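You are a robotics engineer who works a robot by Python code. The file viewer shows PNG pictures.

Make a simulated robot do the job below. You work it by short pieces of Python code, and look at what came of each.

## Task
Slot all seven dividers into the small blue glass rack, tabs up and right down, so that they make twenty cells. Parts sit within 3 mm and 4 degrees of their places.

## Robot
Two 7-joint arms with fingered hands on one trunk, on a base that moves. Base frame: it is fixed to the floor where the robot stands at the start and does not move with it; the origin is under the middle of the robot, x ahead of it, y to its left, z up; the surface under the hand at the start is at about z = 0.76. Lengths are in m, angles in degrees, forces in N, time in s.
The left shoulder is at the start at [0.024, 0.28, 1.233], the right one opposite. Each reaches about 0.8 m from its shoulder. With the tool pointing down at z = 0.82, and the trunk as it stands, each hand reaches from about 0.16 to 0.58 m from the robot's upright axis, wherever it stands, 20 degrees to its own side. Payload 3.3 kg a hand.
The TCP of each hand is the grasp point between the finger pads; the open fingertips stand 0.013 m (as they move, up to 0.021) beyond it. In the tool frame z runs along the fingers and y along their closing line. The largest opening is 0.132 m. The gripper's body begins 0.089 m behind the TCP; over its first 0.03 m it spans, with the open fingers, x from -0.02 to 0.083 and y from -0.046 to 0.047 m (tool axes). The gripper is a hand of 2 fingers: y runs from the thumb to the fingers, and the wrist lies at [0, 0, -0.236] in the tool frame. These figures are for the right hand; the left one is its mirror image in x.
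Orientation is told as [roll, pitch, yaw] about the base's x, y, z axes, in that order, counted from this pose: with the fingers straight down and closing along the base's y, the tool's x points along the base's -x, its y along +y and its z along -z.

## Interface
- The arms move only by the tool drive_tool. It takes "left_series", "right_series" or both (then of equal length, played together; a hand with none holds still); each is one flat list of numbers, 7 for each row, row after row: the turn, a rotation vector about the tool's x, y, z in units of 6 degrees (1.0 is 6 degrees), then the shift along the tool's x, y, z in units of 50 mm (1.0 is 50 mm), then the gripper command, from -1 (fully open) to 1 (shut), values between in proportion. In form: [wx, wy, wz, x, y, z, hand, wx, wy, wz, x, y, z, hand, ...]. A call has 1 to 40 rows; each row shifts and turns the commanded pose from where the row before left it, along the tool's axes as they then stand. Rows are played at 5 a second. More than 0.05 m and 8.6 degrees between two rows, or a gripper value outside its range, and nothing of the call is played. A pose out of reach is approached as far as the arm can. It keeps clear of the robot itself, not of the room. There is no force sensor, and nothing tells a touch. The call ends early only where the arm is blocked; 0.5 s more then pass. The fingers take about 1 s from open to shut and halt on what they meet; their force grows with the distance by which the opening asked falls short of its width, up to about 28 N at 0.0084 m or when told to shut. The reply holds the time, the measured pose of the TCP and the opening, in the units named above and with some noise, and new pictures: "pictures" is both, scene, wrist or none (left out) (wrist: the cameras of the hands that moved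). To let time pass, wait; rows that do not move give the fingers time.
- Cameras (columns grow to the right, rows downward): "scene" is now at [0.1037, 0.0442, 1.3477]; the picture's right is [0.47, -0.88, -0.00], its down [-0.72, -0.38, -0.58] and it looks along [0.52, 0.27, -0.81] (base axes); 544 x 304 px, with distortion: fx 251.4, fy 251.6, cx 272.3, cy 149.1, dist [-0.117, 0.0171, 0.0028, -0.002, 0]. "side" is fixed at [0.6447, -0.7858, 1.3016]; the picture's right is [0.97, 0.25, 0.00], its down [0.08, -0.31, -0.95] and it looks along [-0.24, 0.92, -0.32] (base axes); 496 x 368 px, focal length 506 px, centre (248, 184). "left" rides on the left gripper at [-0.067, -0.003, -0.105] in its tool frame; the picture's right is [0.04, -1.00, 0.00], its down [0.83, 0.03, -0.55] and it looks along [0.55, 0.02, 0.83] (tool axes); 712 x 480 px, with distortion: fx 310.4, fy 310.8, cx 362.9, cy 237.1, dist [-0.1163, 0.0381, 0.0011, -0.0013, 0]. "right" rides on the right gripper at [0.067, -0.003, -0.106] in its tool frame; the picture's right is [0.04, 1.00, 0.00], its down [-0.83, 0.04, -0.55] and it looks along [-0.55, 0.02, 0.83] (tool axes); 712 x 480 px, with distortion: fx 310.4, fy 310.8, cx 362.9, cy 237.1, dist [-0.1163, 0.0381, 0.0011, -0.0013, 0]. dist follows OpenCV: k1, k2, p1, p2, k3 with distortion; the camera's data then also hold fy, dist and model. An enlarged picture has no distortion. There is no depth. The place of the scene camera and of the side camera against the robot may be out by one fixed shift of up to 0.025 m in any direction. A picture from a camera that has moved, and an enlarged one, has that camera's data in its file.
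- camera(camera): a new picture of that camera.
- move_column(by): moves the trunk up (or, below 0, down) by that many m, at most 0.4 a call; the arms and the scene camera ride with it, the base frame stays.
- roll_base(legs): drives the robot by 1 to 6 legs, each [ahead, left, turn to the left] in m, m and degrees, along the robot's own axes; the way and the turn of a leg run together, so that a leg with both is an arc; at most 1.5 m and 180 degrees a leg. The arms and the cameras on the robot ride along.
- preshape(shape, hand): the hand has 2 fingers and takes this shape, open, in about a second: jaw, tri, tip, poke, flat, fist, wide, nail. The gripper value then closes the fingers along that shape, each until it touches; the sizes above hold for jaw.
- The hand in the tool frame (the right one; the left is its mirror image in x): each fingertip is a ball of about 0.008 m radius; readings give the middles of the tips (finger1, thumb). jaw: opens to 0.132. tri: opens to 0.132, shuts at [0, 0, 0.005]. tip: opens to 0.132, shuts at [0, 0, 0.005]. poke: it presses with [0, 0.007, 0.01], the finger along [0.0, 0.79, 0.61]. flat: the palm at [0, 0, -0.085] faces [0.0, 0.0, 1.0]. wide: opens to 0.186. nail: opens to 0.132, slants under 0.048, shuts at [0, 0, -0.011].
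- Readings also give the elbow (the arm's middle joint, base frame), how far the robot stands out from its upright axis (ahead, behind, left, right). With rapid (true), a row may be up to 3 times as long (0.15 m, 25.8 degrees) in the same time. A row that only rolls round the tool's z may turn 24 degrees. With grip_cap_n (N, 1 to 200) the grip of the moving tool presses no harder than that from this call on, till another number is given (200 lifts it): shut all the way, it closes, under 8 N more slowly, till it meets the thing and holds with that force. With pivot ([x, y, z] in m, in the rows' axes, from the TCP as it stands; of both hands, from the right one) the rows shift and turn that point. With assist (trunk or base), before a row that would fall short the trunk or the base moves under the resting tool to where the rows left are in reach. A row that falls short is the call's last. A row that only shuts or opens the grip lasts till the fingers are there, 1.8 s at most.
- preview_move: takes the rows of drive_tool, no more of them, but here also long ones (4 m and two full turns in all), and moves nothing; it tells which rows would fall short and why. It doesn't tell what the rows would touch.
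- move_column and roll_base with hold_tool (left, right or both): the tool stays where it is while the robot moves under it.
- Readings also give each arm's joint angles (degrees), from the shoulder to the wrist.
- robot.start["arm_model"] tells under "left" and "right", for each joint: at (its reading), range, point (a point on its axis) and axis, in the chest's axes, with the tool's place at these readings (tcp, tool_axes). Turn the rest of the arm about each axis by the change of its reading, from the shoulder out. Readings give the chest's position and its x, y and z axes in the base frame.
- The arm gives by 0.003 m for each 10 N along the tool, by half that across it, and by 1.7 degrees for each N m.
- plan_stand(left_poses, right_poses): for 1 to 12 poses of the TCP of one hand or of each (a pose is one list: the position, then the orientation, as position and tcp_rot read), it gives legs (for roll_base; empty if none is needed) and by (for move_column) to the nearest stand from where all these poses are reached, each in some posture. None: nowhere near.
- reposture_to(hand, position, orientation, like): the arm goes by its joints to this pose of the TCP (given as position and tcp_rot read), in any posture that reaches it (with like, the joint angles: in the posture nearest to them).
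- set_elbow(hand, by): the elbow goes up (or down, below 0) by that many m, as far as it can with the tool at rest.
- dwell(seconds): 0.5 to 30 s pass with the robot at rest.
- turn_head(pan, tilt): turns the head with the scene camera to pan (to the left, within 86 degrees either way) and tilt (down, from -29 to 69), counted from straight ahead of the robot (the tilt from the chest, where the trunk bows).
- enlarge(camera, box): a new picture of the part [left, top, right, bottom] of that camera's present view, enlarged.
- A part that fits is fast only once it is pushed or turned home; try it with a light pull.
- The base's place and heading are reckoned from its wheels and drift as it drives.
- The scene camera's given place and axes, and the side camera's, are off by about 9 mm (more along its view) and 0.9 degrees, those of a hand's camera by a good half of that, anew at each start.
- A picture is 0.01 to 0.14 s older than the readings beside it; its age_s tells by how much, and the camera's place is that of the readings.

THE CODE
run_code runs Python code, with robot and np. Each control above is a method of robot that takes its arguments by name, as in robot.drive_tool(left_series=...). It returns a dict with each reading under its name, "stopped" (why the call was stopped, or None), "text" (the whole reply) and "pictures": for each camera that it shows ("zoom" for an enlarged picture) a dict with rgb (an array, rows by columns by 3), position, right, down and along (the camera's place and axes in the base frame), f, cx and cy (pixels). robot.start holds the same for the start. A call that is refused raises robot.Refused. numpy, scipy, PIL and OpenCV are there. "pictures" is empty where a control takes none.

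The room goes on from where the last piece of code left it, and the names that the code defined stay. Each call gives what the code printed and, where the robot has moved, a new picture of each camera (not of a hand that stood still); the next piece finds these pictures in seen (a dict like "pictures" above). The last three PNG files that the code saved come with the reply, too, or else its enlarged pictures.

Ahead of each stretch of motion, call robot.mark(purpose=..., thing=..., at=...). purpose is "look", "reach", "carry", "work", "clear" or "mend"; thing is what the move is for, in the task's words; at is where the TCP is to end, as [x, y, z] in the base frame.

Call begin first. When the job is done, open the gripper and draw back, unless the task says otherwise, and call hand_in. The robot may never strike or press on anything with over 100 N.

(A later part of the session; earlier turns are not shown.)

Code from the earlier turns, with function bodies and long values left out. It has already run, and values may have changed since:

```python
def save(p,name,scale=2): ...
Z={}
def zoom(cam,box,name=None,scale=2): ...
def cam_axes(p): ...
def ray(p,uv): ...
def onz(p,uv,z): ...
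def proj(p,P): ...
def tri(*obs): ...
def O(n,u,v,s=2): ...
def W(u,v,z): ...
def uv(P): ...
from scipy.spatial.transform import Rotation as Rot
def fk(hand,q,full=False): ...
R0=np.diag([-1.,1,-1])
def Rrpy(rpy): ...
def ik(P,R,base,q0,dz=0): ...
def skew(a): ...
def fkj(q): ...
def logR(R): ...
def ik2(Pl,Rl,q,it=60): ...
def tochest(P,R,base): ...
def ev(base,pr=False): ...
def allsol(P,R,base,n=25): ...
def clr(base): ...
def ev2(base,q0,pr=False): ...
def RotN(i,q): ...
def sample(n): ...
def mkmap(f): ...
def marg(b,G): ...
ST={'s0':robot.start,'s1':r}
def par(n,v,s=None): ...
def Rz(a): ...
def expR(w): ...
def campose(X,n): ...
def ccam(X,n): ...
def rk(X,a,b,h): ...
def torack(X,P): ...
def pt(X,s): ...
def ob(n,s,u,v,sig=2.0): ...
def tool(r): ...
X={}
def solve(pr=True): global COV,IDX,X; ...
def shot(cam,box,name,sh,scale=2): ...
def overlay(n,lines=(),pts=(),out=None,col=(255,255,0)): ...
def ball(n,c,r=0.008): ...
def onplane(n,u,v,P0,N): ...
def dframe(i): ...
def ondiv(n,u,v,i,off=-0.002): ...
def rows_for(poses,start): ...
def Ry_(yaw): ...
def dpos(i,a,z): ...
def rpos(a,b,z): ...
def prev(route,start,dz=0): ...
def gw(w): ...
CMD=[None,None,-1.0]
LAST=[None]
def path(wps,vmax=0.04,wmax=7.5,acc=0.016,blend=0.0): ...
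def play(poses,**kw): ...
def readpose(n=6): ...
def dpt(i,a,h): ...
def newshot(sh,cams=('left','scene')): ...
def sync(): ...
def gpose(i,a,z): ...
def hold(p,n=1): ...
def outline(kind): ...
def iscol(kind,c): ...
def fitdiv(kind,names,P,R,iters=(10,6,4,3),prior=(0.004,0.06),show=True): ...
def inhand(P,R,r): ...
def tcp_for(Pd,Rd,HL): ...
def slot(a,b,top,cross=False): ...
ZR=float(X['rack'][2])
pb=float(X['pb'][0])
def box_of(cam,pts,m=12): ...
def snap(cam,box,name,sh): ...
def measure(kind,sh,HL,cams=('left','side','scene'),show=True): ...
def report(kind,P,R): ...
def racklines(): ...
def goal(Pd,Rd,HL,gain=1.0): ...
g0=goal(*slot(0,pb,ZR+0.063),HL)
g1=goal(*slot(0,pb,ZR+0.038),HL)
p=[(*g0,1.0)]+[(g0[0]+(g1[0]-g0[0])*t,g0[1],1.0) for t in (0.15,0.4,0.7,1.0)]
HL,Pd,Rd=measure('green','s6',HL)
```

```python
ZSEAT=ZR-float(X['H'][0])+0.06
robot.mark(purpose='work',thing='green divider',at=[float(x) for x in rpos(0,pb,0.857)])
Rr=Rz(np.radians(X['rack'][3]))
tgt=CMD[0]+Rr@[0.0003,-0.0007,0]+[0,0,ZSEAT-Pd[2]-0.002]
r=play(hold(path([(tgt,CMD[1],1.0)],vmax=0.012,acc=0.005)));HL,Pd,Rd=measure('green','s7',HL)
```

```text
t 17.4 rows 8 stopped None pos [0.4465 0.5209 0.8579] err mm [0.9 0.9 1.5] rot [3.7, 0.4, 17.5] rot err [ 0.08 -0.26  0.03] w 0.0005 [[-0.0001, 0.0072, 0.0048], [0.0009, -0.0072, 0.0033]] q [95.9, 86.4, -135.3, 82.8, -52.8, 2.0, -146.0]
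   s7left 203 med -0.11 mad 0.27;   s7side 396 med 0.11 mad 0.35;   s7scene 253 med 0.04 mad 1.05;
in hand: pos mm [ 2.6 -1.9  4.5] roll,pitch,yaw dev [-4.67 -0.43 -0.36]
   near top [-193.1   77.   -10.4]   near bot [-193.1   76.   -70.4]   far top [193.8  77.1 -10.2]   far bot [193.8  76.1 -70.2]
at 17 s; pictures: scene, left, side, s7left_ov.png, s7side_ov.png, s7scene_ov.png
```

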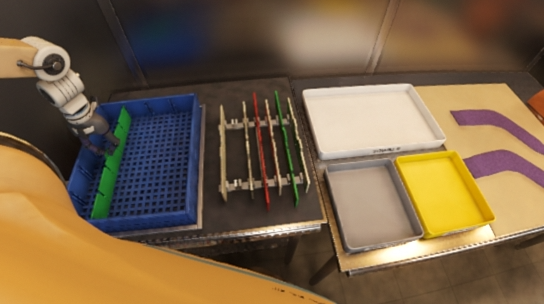

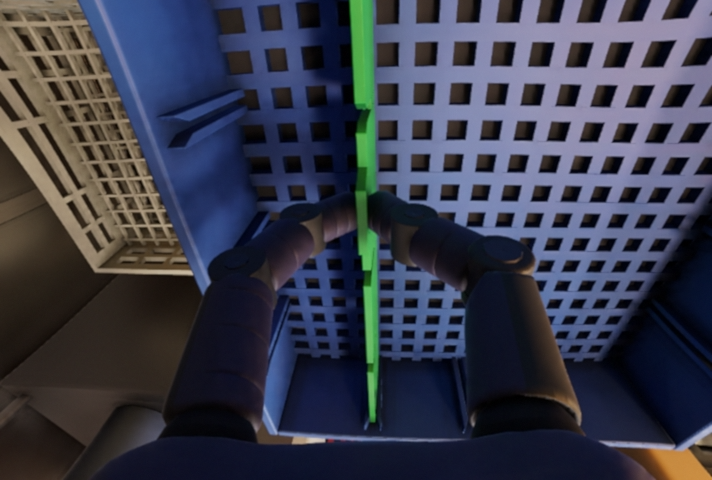

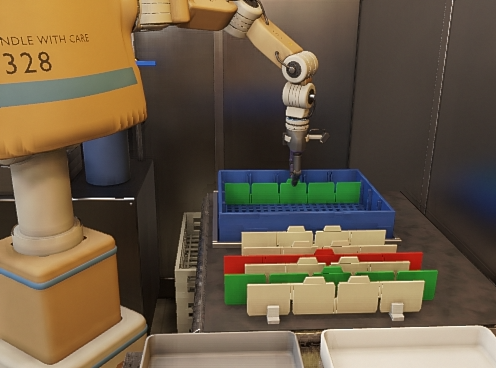

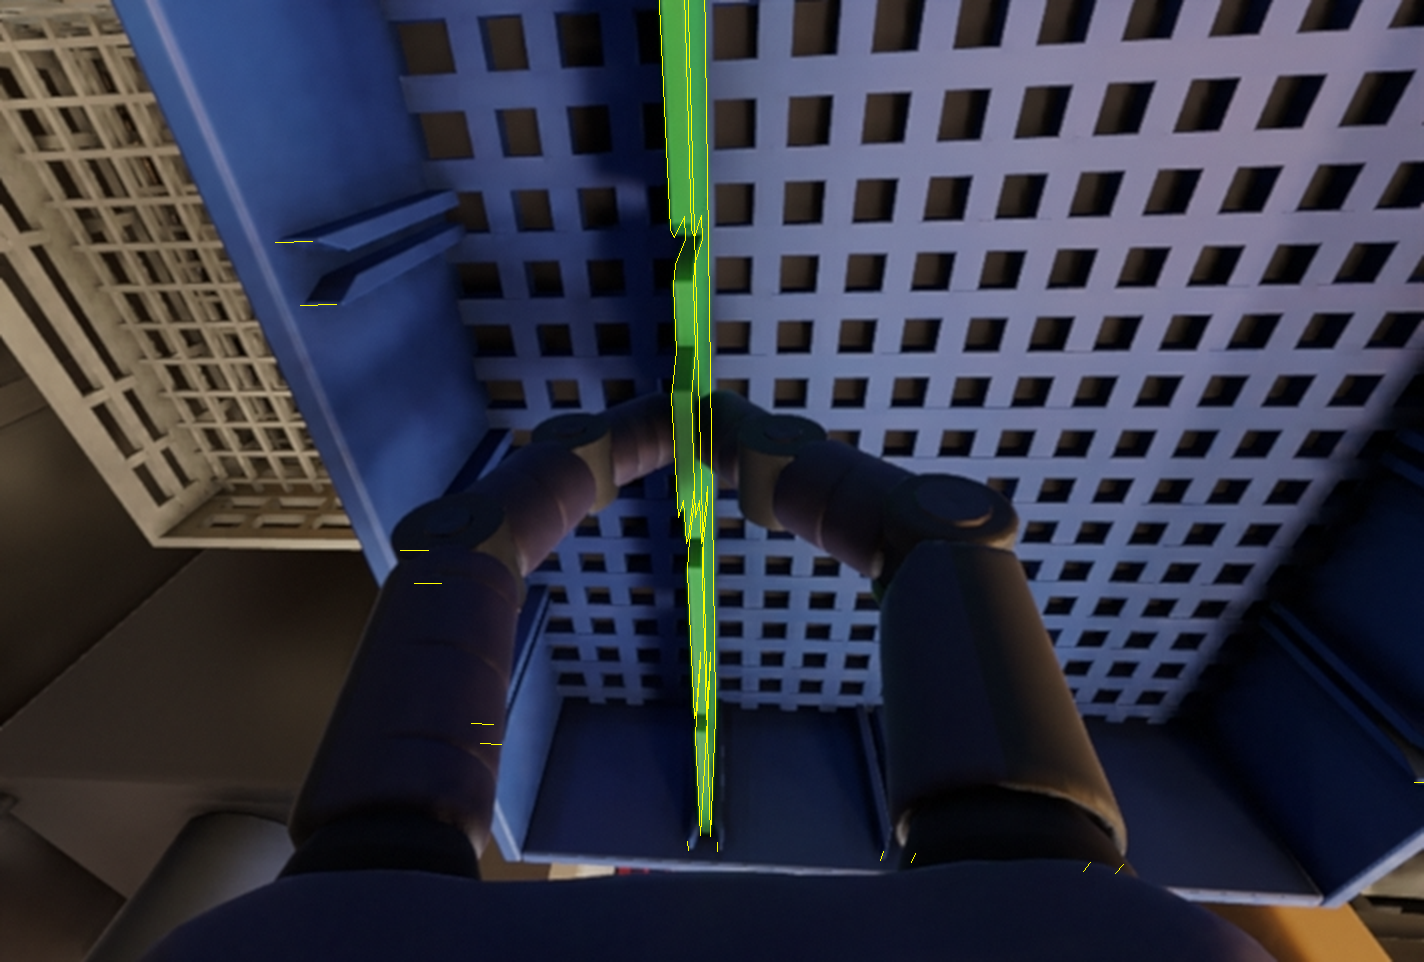

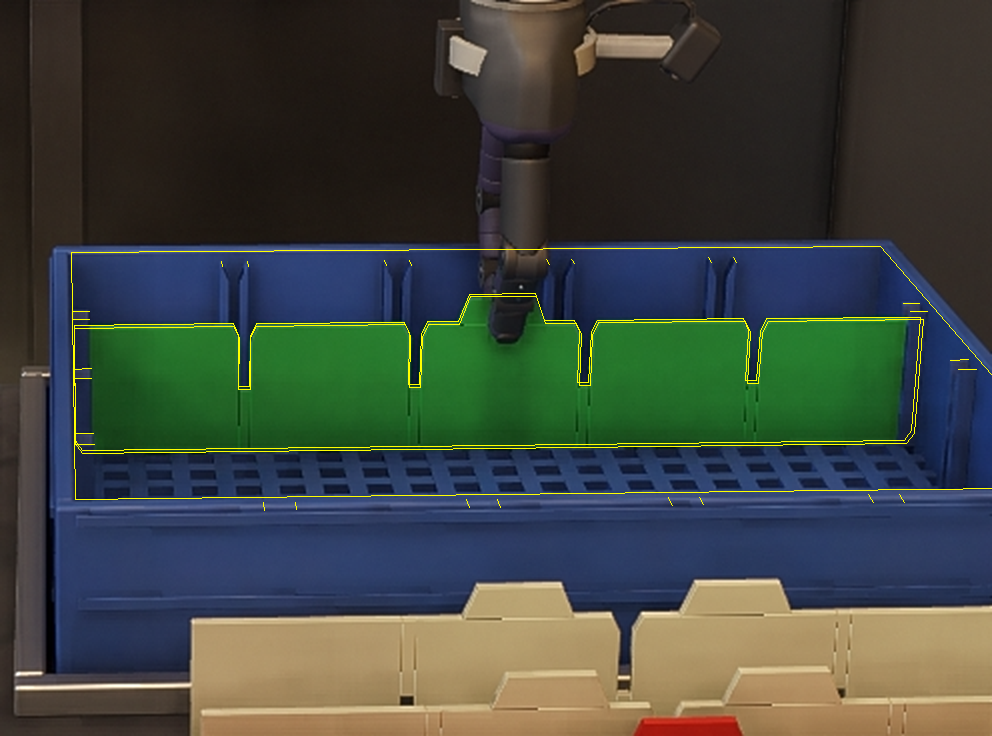

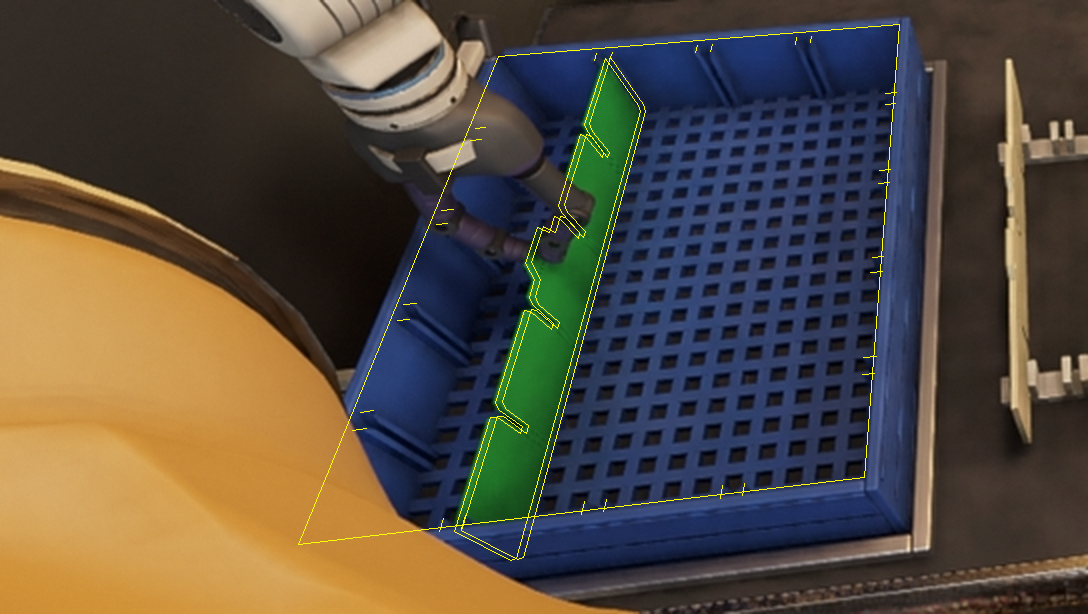

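```python
def camT(p):
    R=cam_axes(p).T;u_,s_,v_=np.linalg.svd(R);return np.array(p['position'],float),u_@v_
ms=[]
for nm,rr in [('o',ST['s0']),('p',ST['s1']),('y',ST['s2']),('C',ST['s3']),('E',ST['s4']),('s5left',ST['s5']),('s7left',LAST[0])]:
    Pc,Rc=camT(Z[nm]);Pt,Rt=tool(rr);ms.append(((Pc-Pt)@Rt,Rt.T@Rc));print(nm,ms[-1][0],np.degrees(logR(ms[0][1].T@ms[-1][1])))
def gpose(i,a,z,roll=4.0):
    c,R=dframe(i);Rt=R@Rot.from_euler('x',roll,degrees=True).as_matrix()@R0
    B=c+R[:,0]*a;B[2]=z-0.0042
    return B-Rt@[0,0,0.0042],Rt
ZG=float(X['zt'][0])+0.0075
def lst(P):return [float(x) for x in P]
def release_and_fetch(i,a,thing,thing0,zt=0.895,wopen=0.02):
    robot.mark(purpose='clear',thing=thing0,at=lst(np.r_[CMD[0][:2],zt]))
    g=gw(wopen);P0,R0_=CMD[0].copy(),CMD[1].copy()
    play([(P0,R0_,g)])
    Pg,Rg=gpose(i,a,ZG)
    robot.mark(purpose='reach',thing=thing,at=lst(Pg))
    p=path([(np.r_[P0[:2],zt+0.01],R0_,g,(0.02,0.05)),(np.r_[Pg[:2],zt+0.015],Rg,g,(0.06,0.02)),(Pg,Rg,g)],acc=0.009)
    return p
p=release_and_fetch(5,0,'green divider','green divider')
print(len(p),robot.preview_move(left_series=rows_for(p,CMD[:2]))['text'][:80])
r=play(hold(p))
shot('left',[250,100,500,400],'K','s8')
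```

```text
o [-0.0668 -0.0031 -0.1053] [0. 0. 0.]
p [-0.0662 -0.0021 -0.1052] [-0.0816 -0.1432 -0.1131]
y [-0.0667 -0.0033 -0.1048] [ 0.017  -0.1386 -0.0023]
C [-0.0657 -0.0021 -0.1052] [ 0.023   0.0068 -0.0041]
E [-0.0667 -0.0024 -0.1052] [-0.1693 -0.0895 -0.0096]
s5left [-0.0657 -0.0027 -0.1051] [-0.1457 -0.0821 -0.0632]
s7left [-0.0657 -0.0044 -0.1058] [-0.0116 -0.1017 -0.0126]
t 18.6 rows 1 stopped None pos [0.446  0.5203 0.8575] err mm [0.4 0.3 1.1] rot [3.8, 0.4, 17.6] rot err [ 0.18 -0.23  0.13] w 0.0205 [[-0.0001, 0.0172, 0.0051], [-0.0005, -0.0187, 0.0054]] q [95.7, 86.3, -135.4, 82.9, -52.5, 2.0, -145.8]
19 every row is in reach
left fingertips at the last pose, as now bent (base frame)
t 23.0 rows 20 stopped None pos [0.5915 0.0386 0.8603] err mm [-0.1 -3.6  0.6] rot [4.1, -0.3, 17.2] rot err [ 0.18 -0.26  0.  ] w 0.0206 [[-0.0001, 0.0172, 0.0051], [-0.0005, -0.0187, 0.0054]] q [79.5, -5.0, -133.2, 24.3, -63.2, 30.3, -104.0]
at 23 s; pictures: scene, left, side, K.png
```

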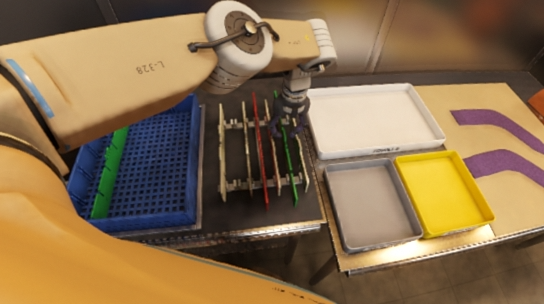

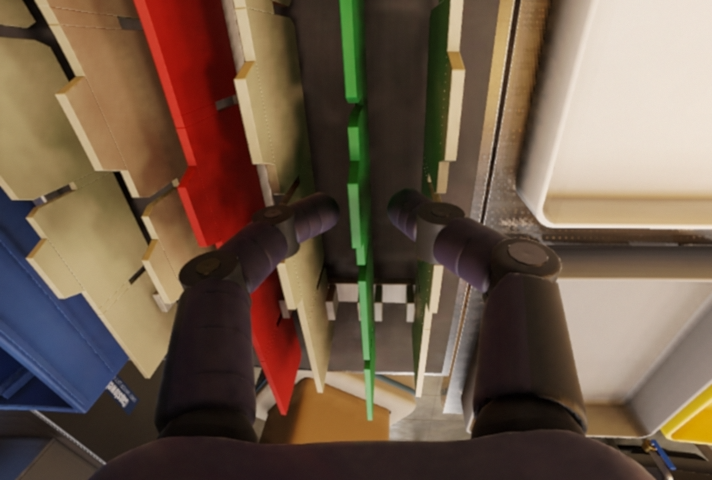

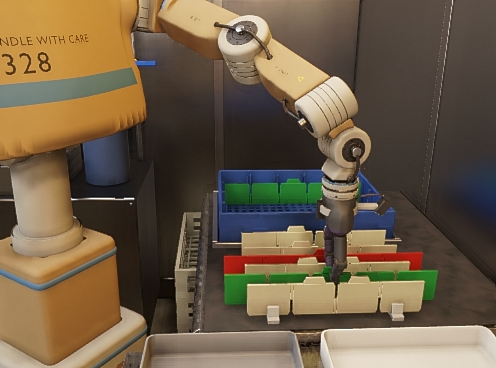

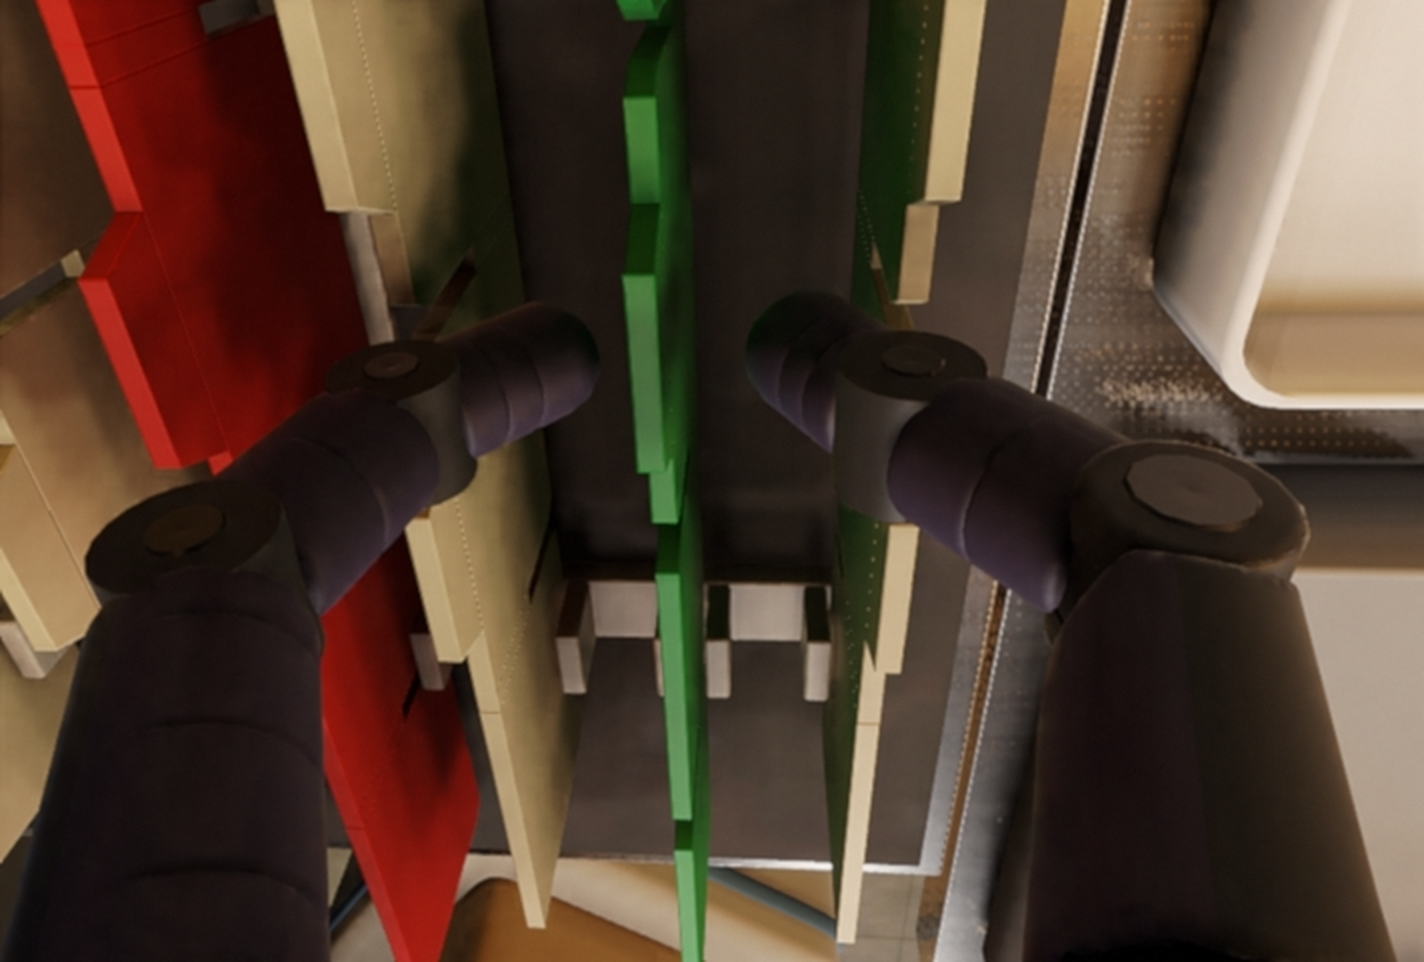

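```python
MP=np.mean([m[0] for m in ms],0);MR=Rot.from_matrix([m[1] for m in ms]).mean().as_matrix();print(MP)
def toolpic(p):
    Pc,Rc=camT(p);Rt=Rc@MR.T;return Pc-Rt@MP,Rt
Pt,Rt=toolpic(Z['K']);print(Pt,(Pt-CMD[0])*1000,np.degrees(logR(Rt@CMD[1].T)))
print(LAST[0]['text'])
c,R=dframe(5);Pd,Rd=fitdiv('green',['K'],c,R,prior=(0.002,0.005),show=False);print((Pd-c)*1000,(Pd-Pt)@Rt*1000)
```

```text
[-0.0662 -0.0029 -0.1052]
[0.592  0.0383 0.8618] [ 0.4654 -3.9386  2.0908] [ 0.3374 -0.1202 -0.0741]
clock: 23.0
left_position: [0.5915, 0.0386, 0.8603]
left_tcp_rot: [4.1, -0.3, 17.2]
left_gripper_width: 0.0206
left_shape: jaw
left_fingertips: [[-0.0001, 0.0172, 0.0051], [-0.0005, -0.0187, 0.0054]]
left_joint angles: [79.5, -5.0, -133.2, 24.3, -63.2, 30.3, -104.0]
left_elbow: [0.4143, 0.1126, 1.2318]
right_position: [0.2577, -0.5187, 1.128]
right_tcp_rot: [0.1, 0.0, -18.4]
right_gripper_width: 0.1321
right_shape: jaw
right_fingertips: [[-0.0004, 0.0741, 0.0047], [0.0, -0.0735, 0.0049]]
right_joint angles: [-26.9, 138.3, 21.6, 109.6, -59.7, 33.5, 50.0]
right_elbow: [0.0457, -0.5041, 1.4953]
left joints allow a turn about the tool's z of: [80.0, -280.0]
trunk travel left (down, up): [-0.587, 0.174]
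robot x, y, heading: [0.0542, -0.0169, -18.7]
stands out: [0.581, 0.311, 0.338, 0.544]
chest position: [0.0589, -0.0184, 1.3039]
chest axes: [[0.948, -0.3181, -0.0101], [0.3182, 0.948, 0.0013], [0.0092, -0.0044, 0.9999]]
head pan, tilt: [27.8, 54.1]
   K 116 med -0.03 mad 0.24;
[-0.6839 -0.9208 -2.5274] [ 0.2557  2.6006 12.3361]
at 23 s; pictures: none, as the robot has not moved
```

```python
r=play([tuple(CMD)]*2);print(r['chest position'],r['chest axes'])
```

```text
t 23.7 rows 2 stopped None pos [0.5915 0.0386 0.8604] err mm [-0.1 -3.6  0.7] rot [4.1, -0.3, 17.1] rot err [ 0.18 -0.26 -0.1 ] w 0.0206 [[-0.0001, 0.0172, 0.0051], [-0.0005, -0.0187, 0.0054]] q [79.5, -4.9, -133.1, 24.3, -63.2, 30.3, -104.0]
[0.0589, -0.0185, 1.3039] [[0.948, -0.3181, -0.0101], [0.3181, 0.9481, 0.0013], [0.0092, -0.0044, 0.9999]]
at 24 s; pictures: scene, side
```

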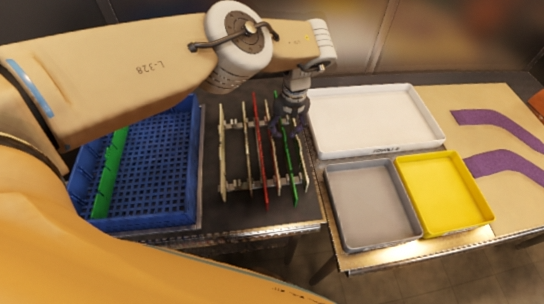

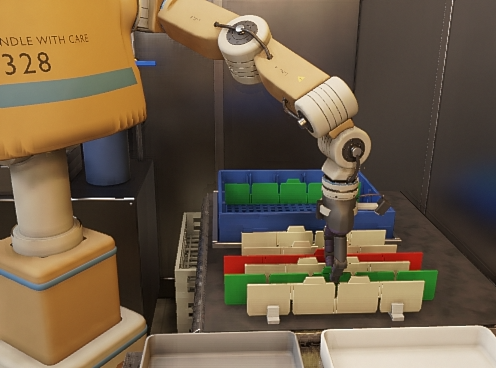

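```python
Pn=CMD[0]+Rr@[0.0008,0.0033,-0.001]
r=play([(Pn,CMD[1],gw(0.016)),(Pn,CMD[1],1.0)])
c,R=dframe(5);Pt,Rt=tool(r);HL=((c-Pt)@Rt,Rt.T@R);print(HL[0])
shot('left',[250,100,500,400],'K','s9')
```

```text
t 25.5 rows 2 stopped None pos [0.5913 0.0415 0.8571] err mm [-0.1 -4.1 -1.6] rot [4.1, -0.3, 17.1] rot err [ 0.18 -0.26 -0.1 ] w 0.0026 [[0.0009, 0.0079, 0.0038], [-0.001, -0.0046, 0.0031]] q [79.4, -3.8, -131.0, 25.6, -63.7, 28.1, -104.7]
[-0.0004  0.0006  0.0049]
at 25 s; pictures: scene, left, side, K.png
```

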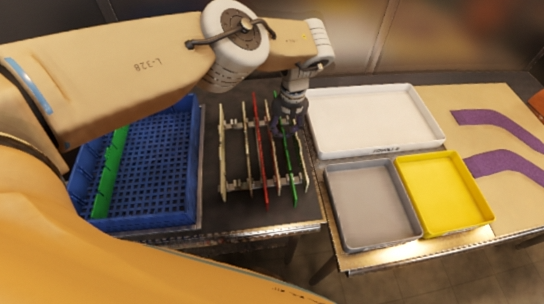

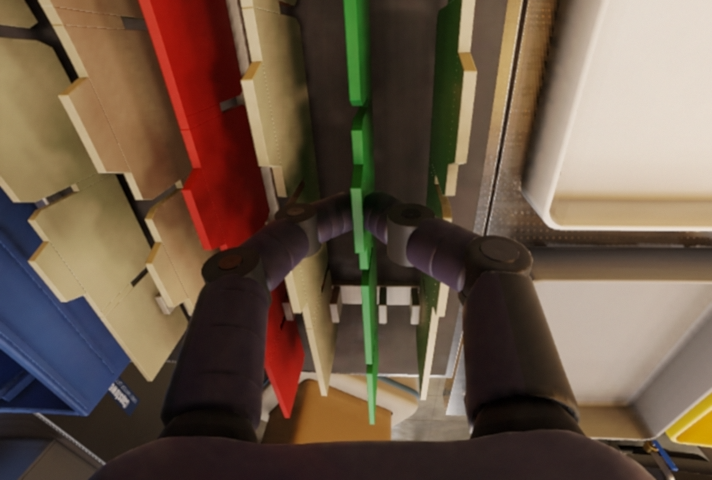

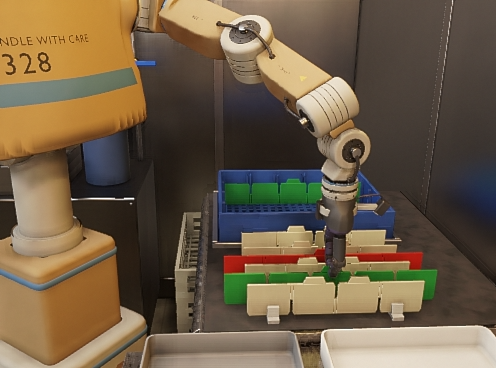

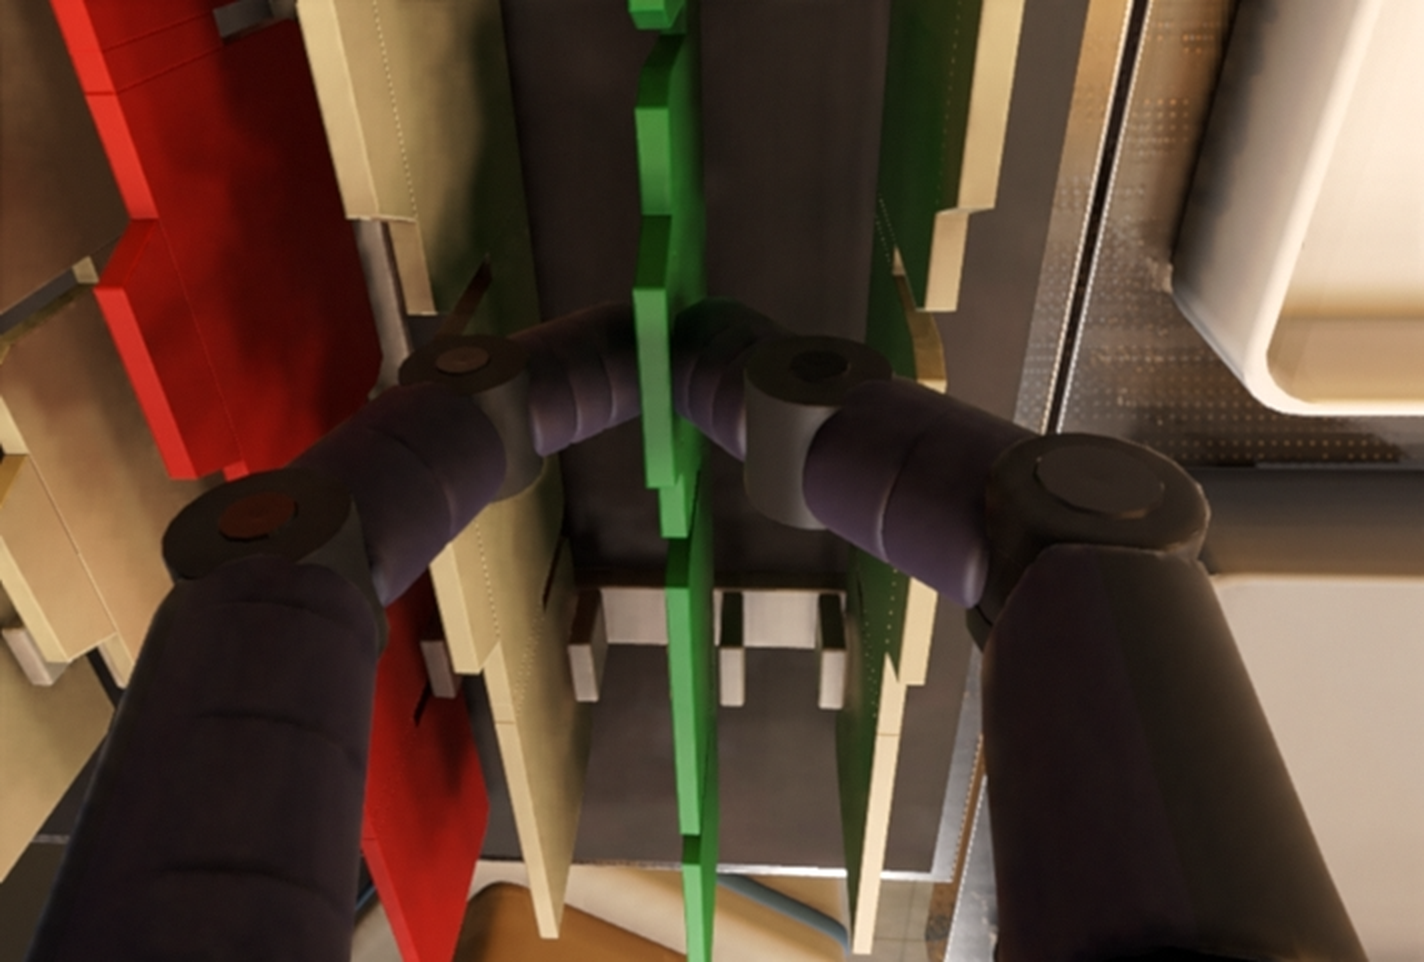

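```python
def carry(HL,a,b,cross=False,ztop=0.946,hov=0.068,thing='divider'):
    Ph,Rh=tcp_for(*slot(a,b,ZR+hov,cross),HL);Pu,_=tcp_for(*slot(a,b,ztop,cross),HL)
    robot.mark(purpose='carry',thing=thing,at=lst(Ph))
    lift=np.r_[CMD[0][:2],Pu[2]+0.002]
    return path([(lift,CMD[1],1.0,(0.012,0.03)),(Pu,Rh,1.0,(0.04,0.01)),(Ph,Rh,1.0)],acc=0.009,vmax=0.036)
p=carry(HL,0,-pb,thing='green divider',ztop=0.95)
print(np.array([q[0] for q in p]))
r=play(hold(p,2))
HL,Pd,Rd=measure('green','s10',HL)
```

```text
[[0.5914 0.0456 0.865 ]
 [0.5914 0.0456 0.8802]
 [0.5914 0.0456 0.9043]
 [0.5914 0.0456 0.9374]
 [0.5845 0.0675 0.9565]
 [0.5738 0.1016 0.9565]
 [0.563  0.1357 0.9563]
 [0.5523 0.1698 0.9561]
 [0.5416 0.2039 0.9559]
 [0.5309 0.2379 0.9557]
 [0.5202 0.272  0.9554]
 [0.5094 0.3061 0.9552]
 [0.4995 0.3377 0.955 ]
 [0.4923 0.3605 0.9523]
 [0.4895 0.3696 0.9426]
 [0.4895 0.3696 0.9364]]
t 29.1 rows 18 stopped None pos [0.4886 0.3684 0.9363] err mm [-0.9 -1.2 -0.1] rot [4.1, -0.2, 17.2] rot err [-0.03  0.1   0.18] w 0.0021 [[0.0009, 0.0079, 0.0038], [-0.001, -0.0046, 0.0031]] q [104.6, 73.6, -124.2, 104.4, -72.7, -3.2, -114.8]
   s10left 202 med -0.1 mad 0.29;   s10side 329 med 0.06 mad 0.28;   s10scene 274 med 0.02 mad 0.44;
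in hand: pos mm [0.4 1.  4.3] roll,pitch,yaw dev [-4.79  0.32 -0.08]
   near top [-195.4  -78.2   68.9]   near bot [-195.6  -79.     8.9]   far top [191.4 -78.2  68.1]   far bot [191.3 -78.9   8.1]
at 29 s; pictures: scene, left, side, s10left_ov.png, s10side_ov.png, s10scene_ov.png
```

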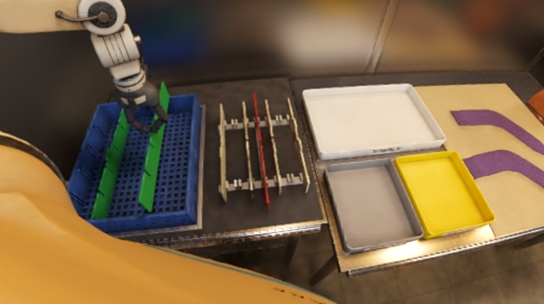

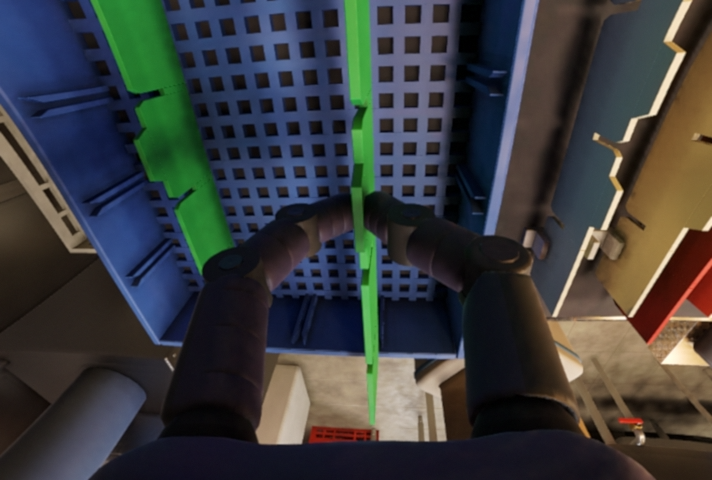

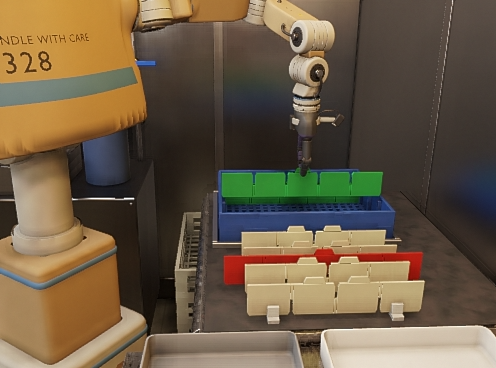

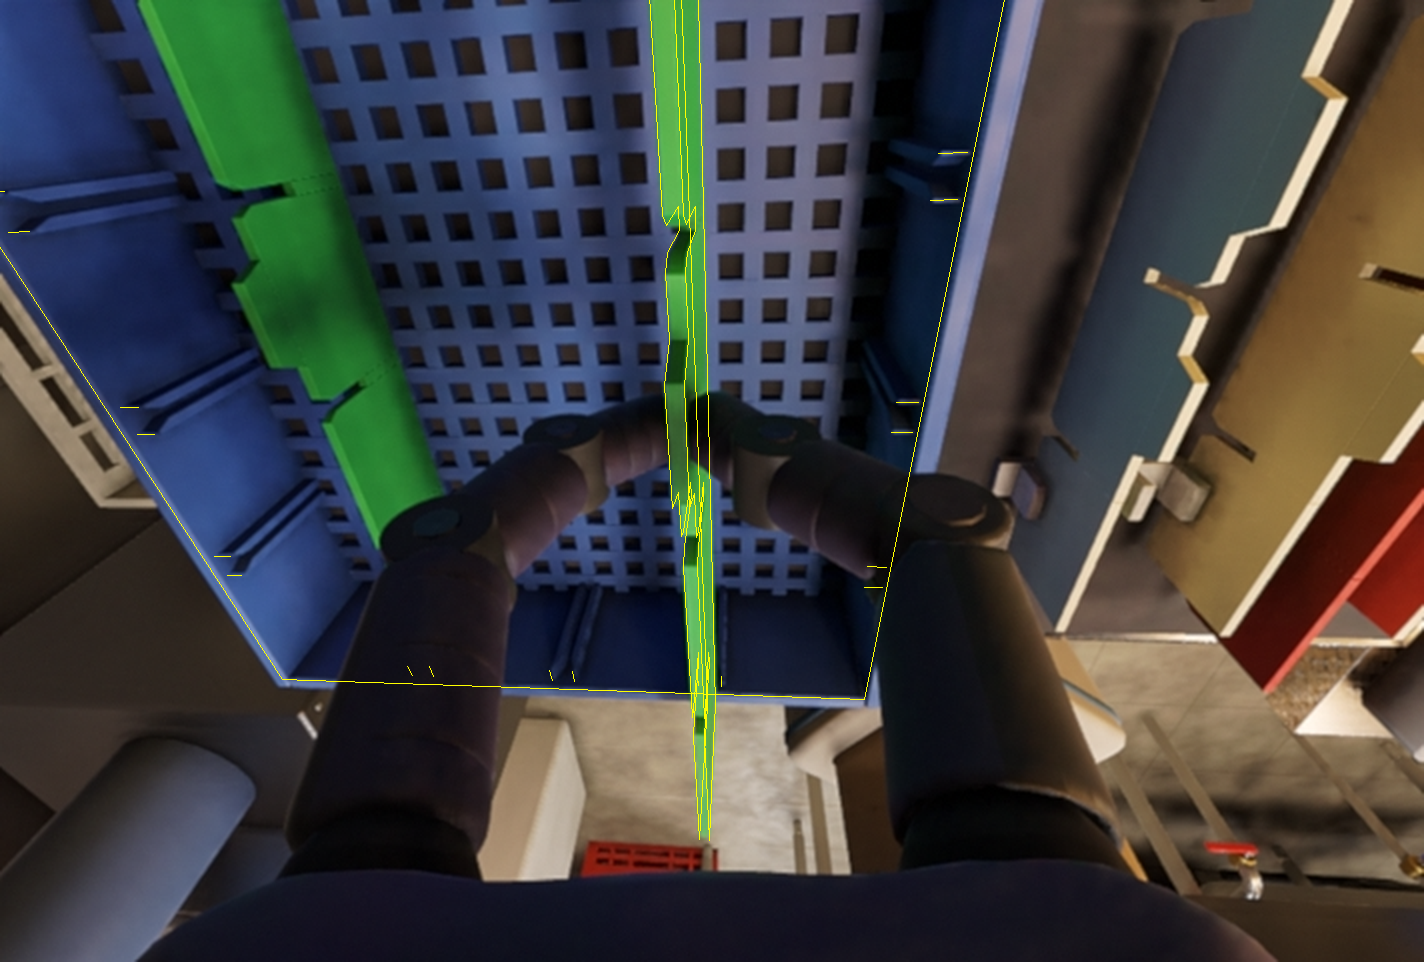

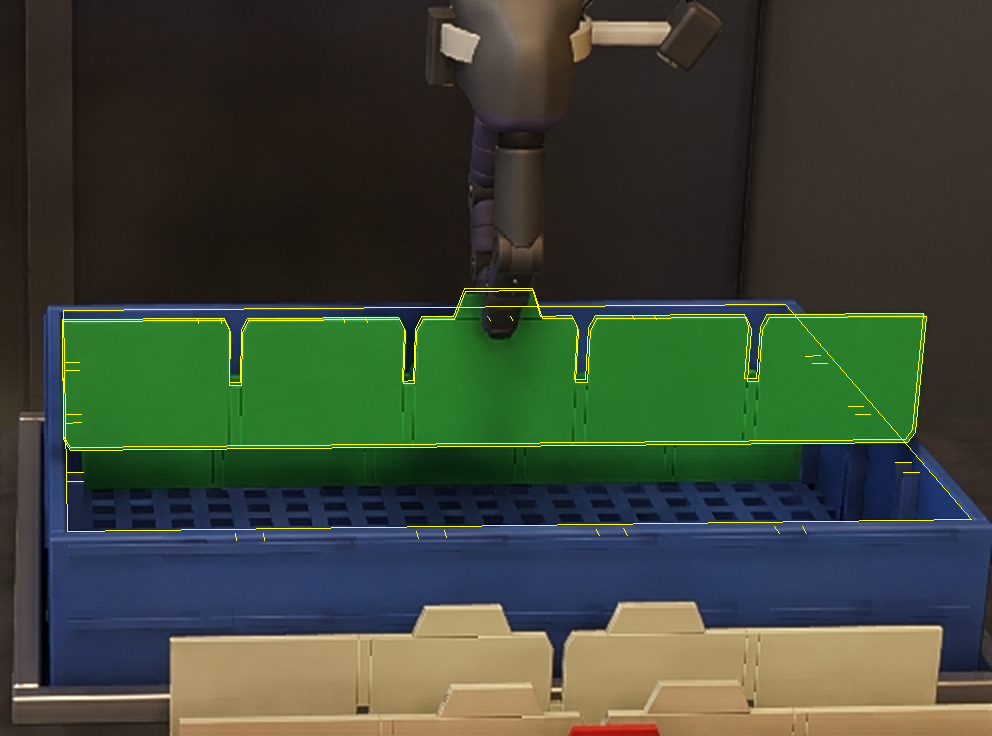

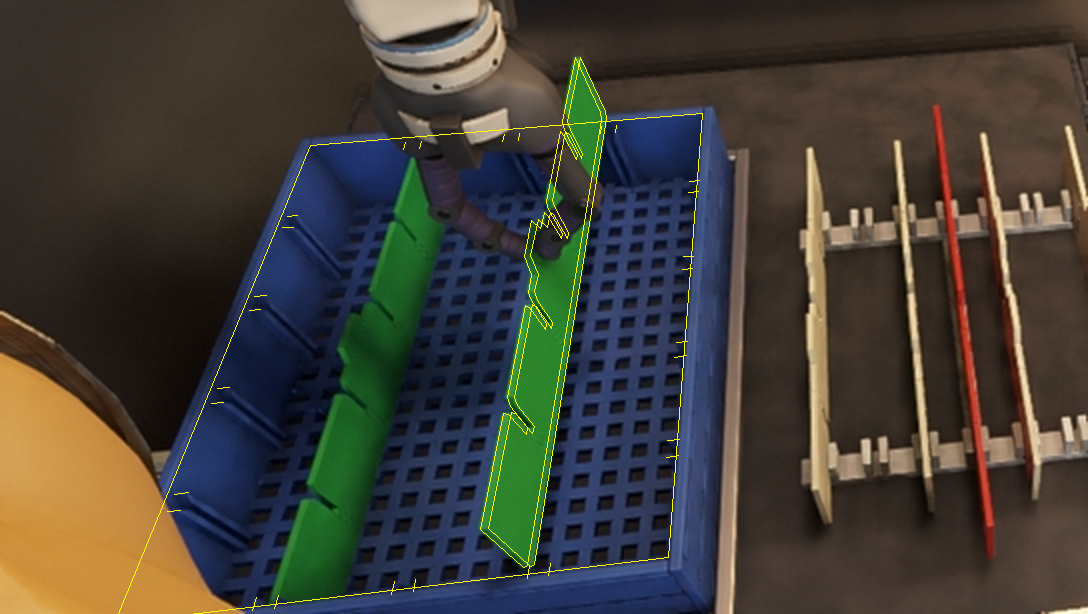

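```python
def insert(HL,a,b,cross=False,top=None,thing='divider',over=0.0015):
    top=ZSEAT-over if top is None else top
    g0=goal(*slot(a,b,ZR+0.0645,cross),HL);g1=goal(*slot(a,b,top,cross),HL)
    robot.mark(purpose='work',thing=thing,at=lst(g1[0]))
    D=g0[0][2]-g1[0][2];steps=[0.003,0.005,0.007,0.009]
    while sum(steps)<D-0.011:steps.append(0.013)
    steps+=[0.008,0.004];t=np.cumsum(steps)/sum(steps)
    return [(*g0,1.0)]+[(g0[0]+(g1[0]-g0[0])*x,g0[1],1.0) for x in t]
r=play(hold(insert(HL,0.0004,-pb,thing='green divider')))
HL,Pd,Rd=measure('green','s11',HL)
```

```text
t 31.7 rows 12 stopped None pos [0.4922 0.3657 0.8711] err mm [ 0.6 -5.  15.6] rot [5.3, -0.8, 16.9] rot err [ 0.6  -0.21 -0.1 ] w 0.0084 [[-0.0003, 0.0134, 0.0045], [-0.0001, -0.001, -0.0012]] q [90.7, 67.7, -124.2, 95.9, -60.4, -6.2, -117.0]
   s11left 67 med 0.09 mad 0.19;   s11side 160 med -0.08 mad 0.28;   s11scene 194 med -0.21 mad 1.0;
in hand: pos mm [ -3.7   7.7 -25.4] roll,pitch,yaw dev [-5.14 -5.79  0.93]
   near top [-187.8  -79.3   11.3]   near bot [-180.9  -79.1  -48.3]   far top [196.4 -76.4  55.9]   far bot [203.4 -76.2  -3.7]
at 32 s; pictures: scene, left, side, s11left_ov.png, s11side_ov.png, s11scene_ov.png
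```

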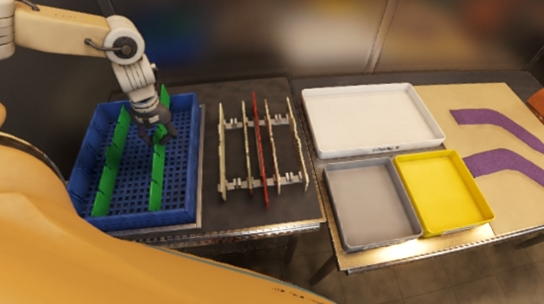

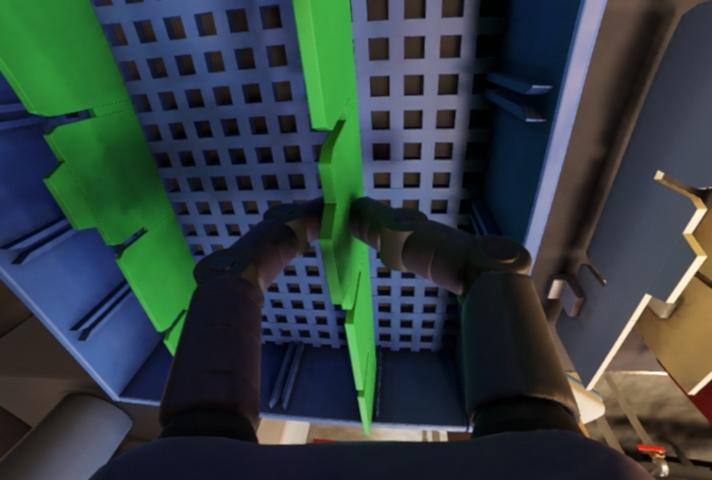

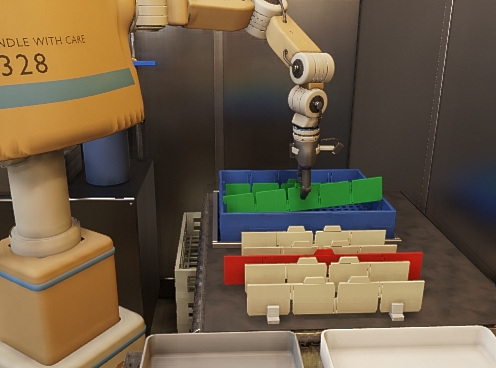

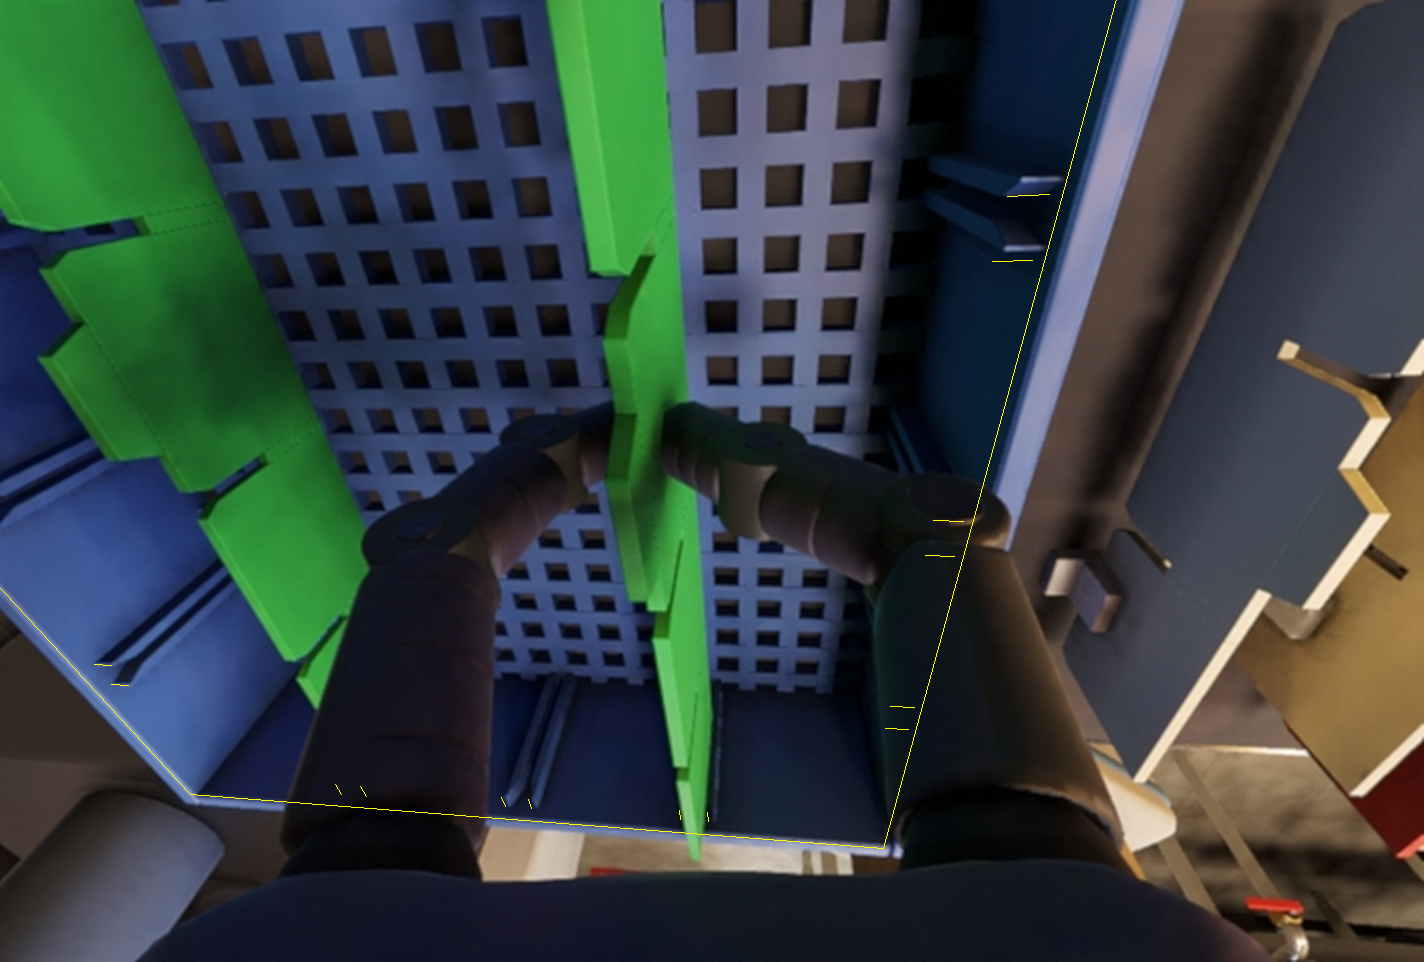

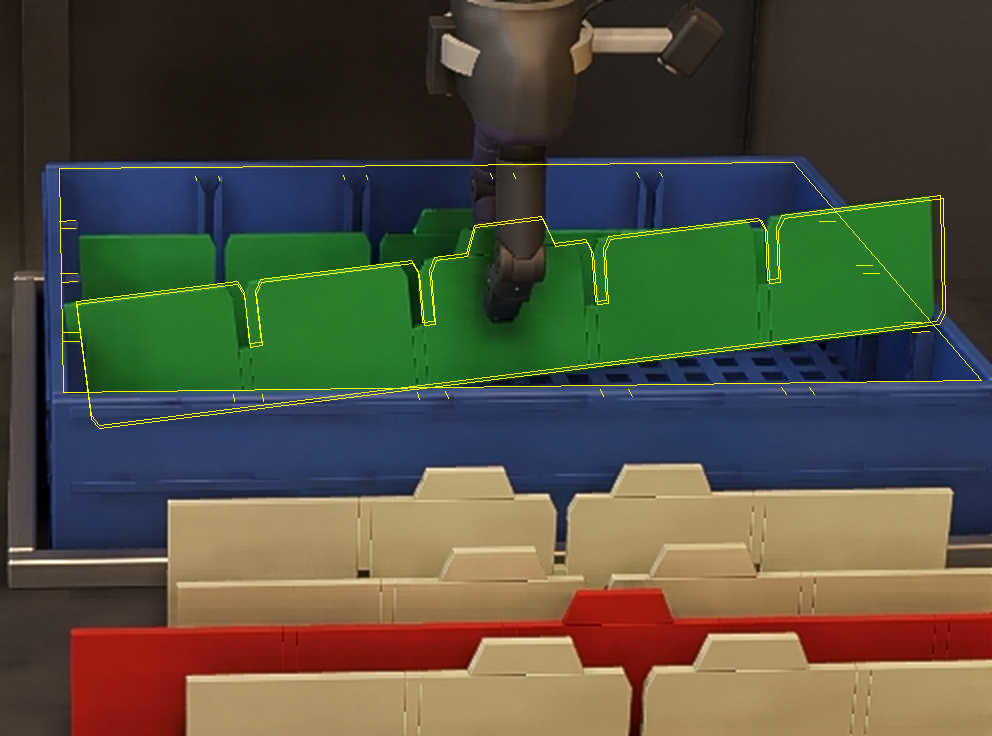

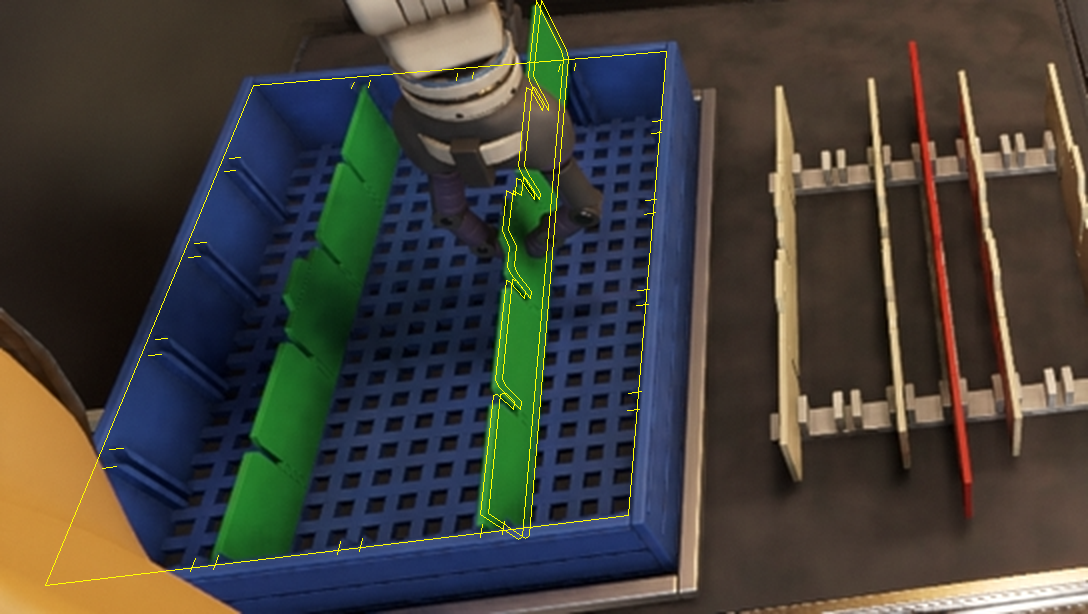

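```python
robot.mark(purpose='mend',thing='green divider',at=lst(CMD[0]+[0,0,0.017]))
r=play(hold(path([(CMD[0]+[0,0,0.017],CMD[1],1.0)],acc=0.006)))
shot('side',[212,170,300,240],'L','s12');shot('side',[335,160,405,225],'M','s12');shot('left',[250,250,500,450],'N','s12')
```

```text
t 32.6 rows 4 stopped None pos [0.4912 0.3664 0.8749] err mm [-0.4 -4.3  2.4] rot [5.0, -0.8, 16.7] rot err [ 0.31 -0.3  -0.31] w 0.0038 [[-0.0002, 0.0121, 0.0058], [-0.0002, -0.0022, -0.0001]] q [91.8, 69.0, -123.7, 97.7, -61.7, -6.5, -116.7]
at 33 s; pictures: scene, left, side, L.png, M.png, N.png
```

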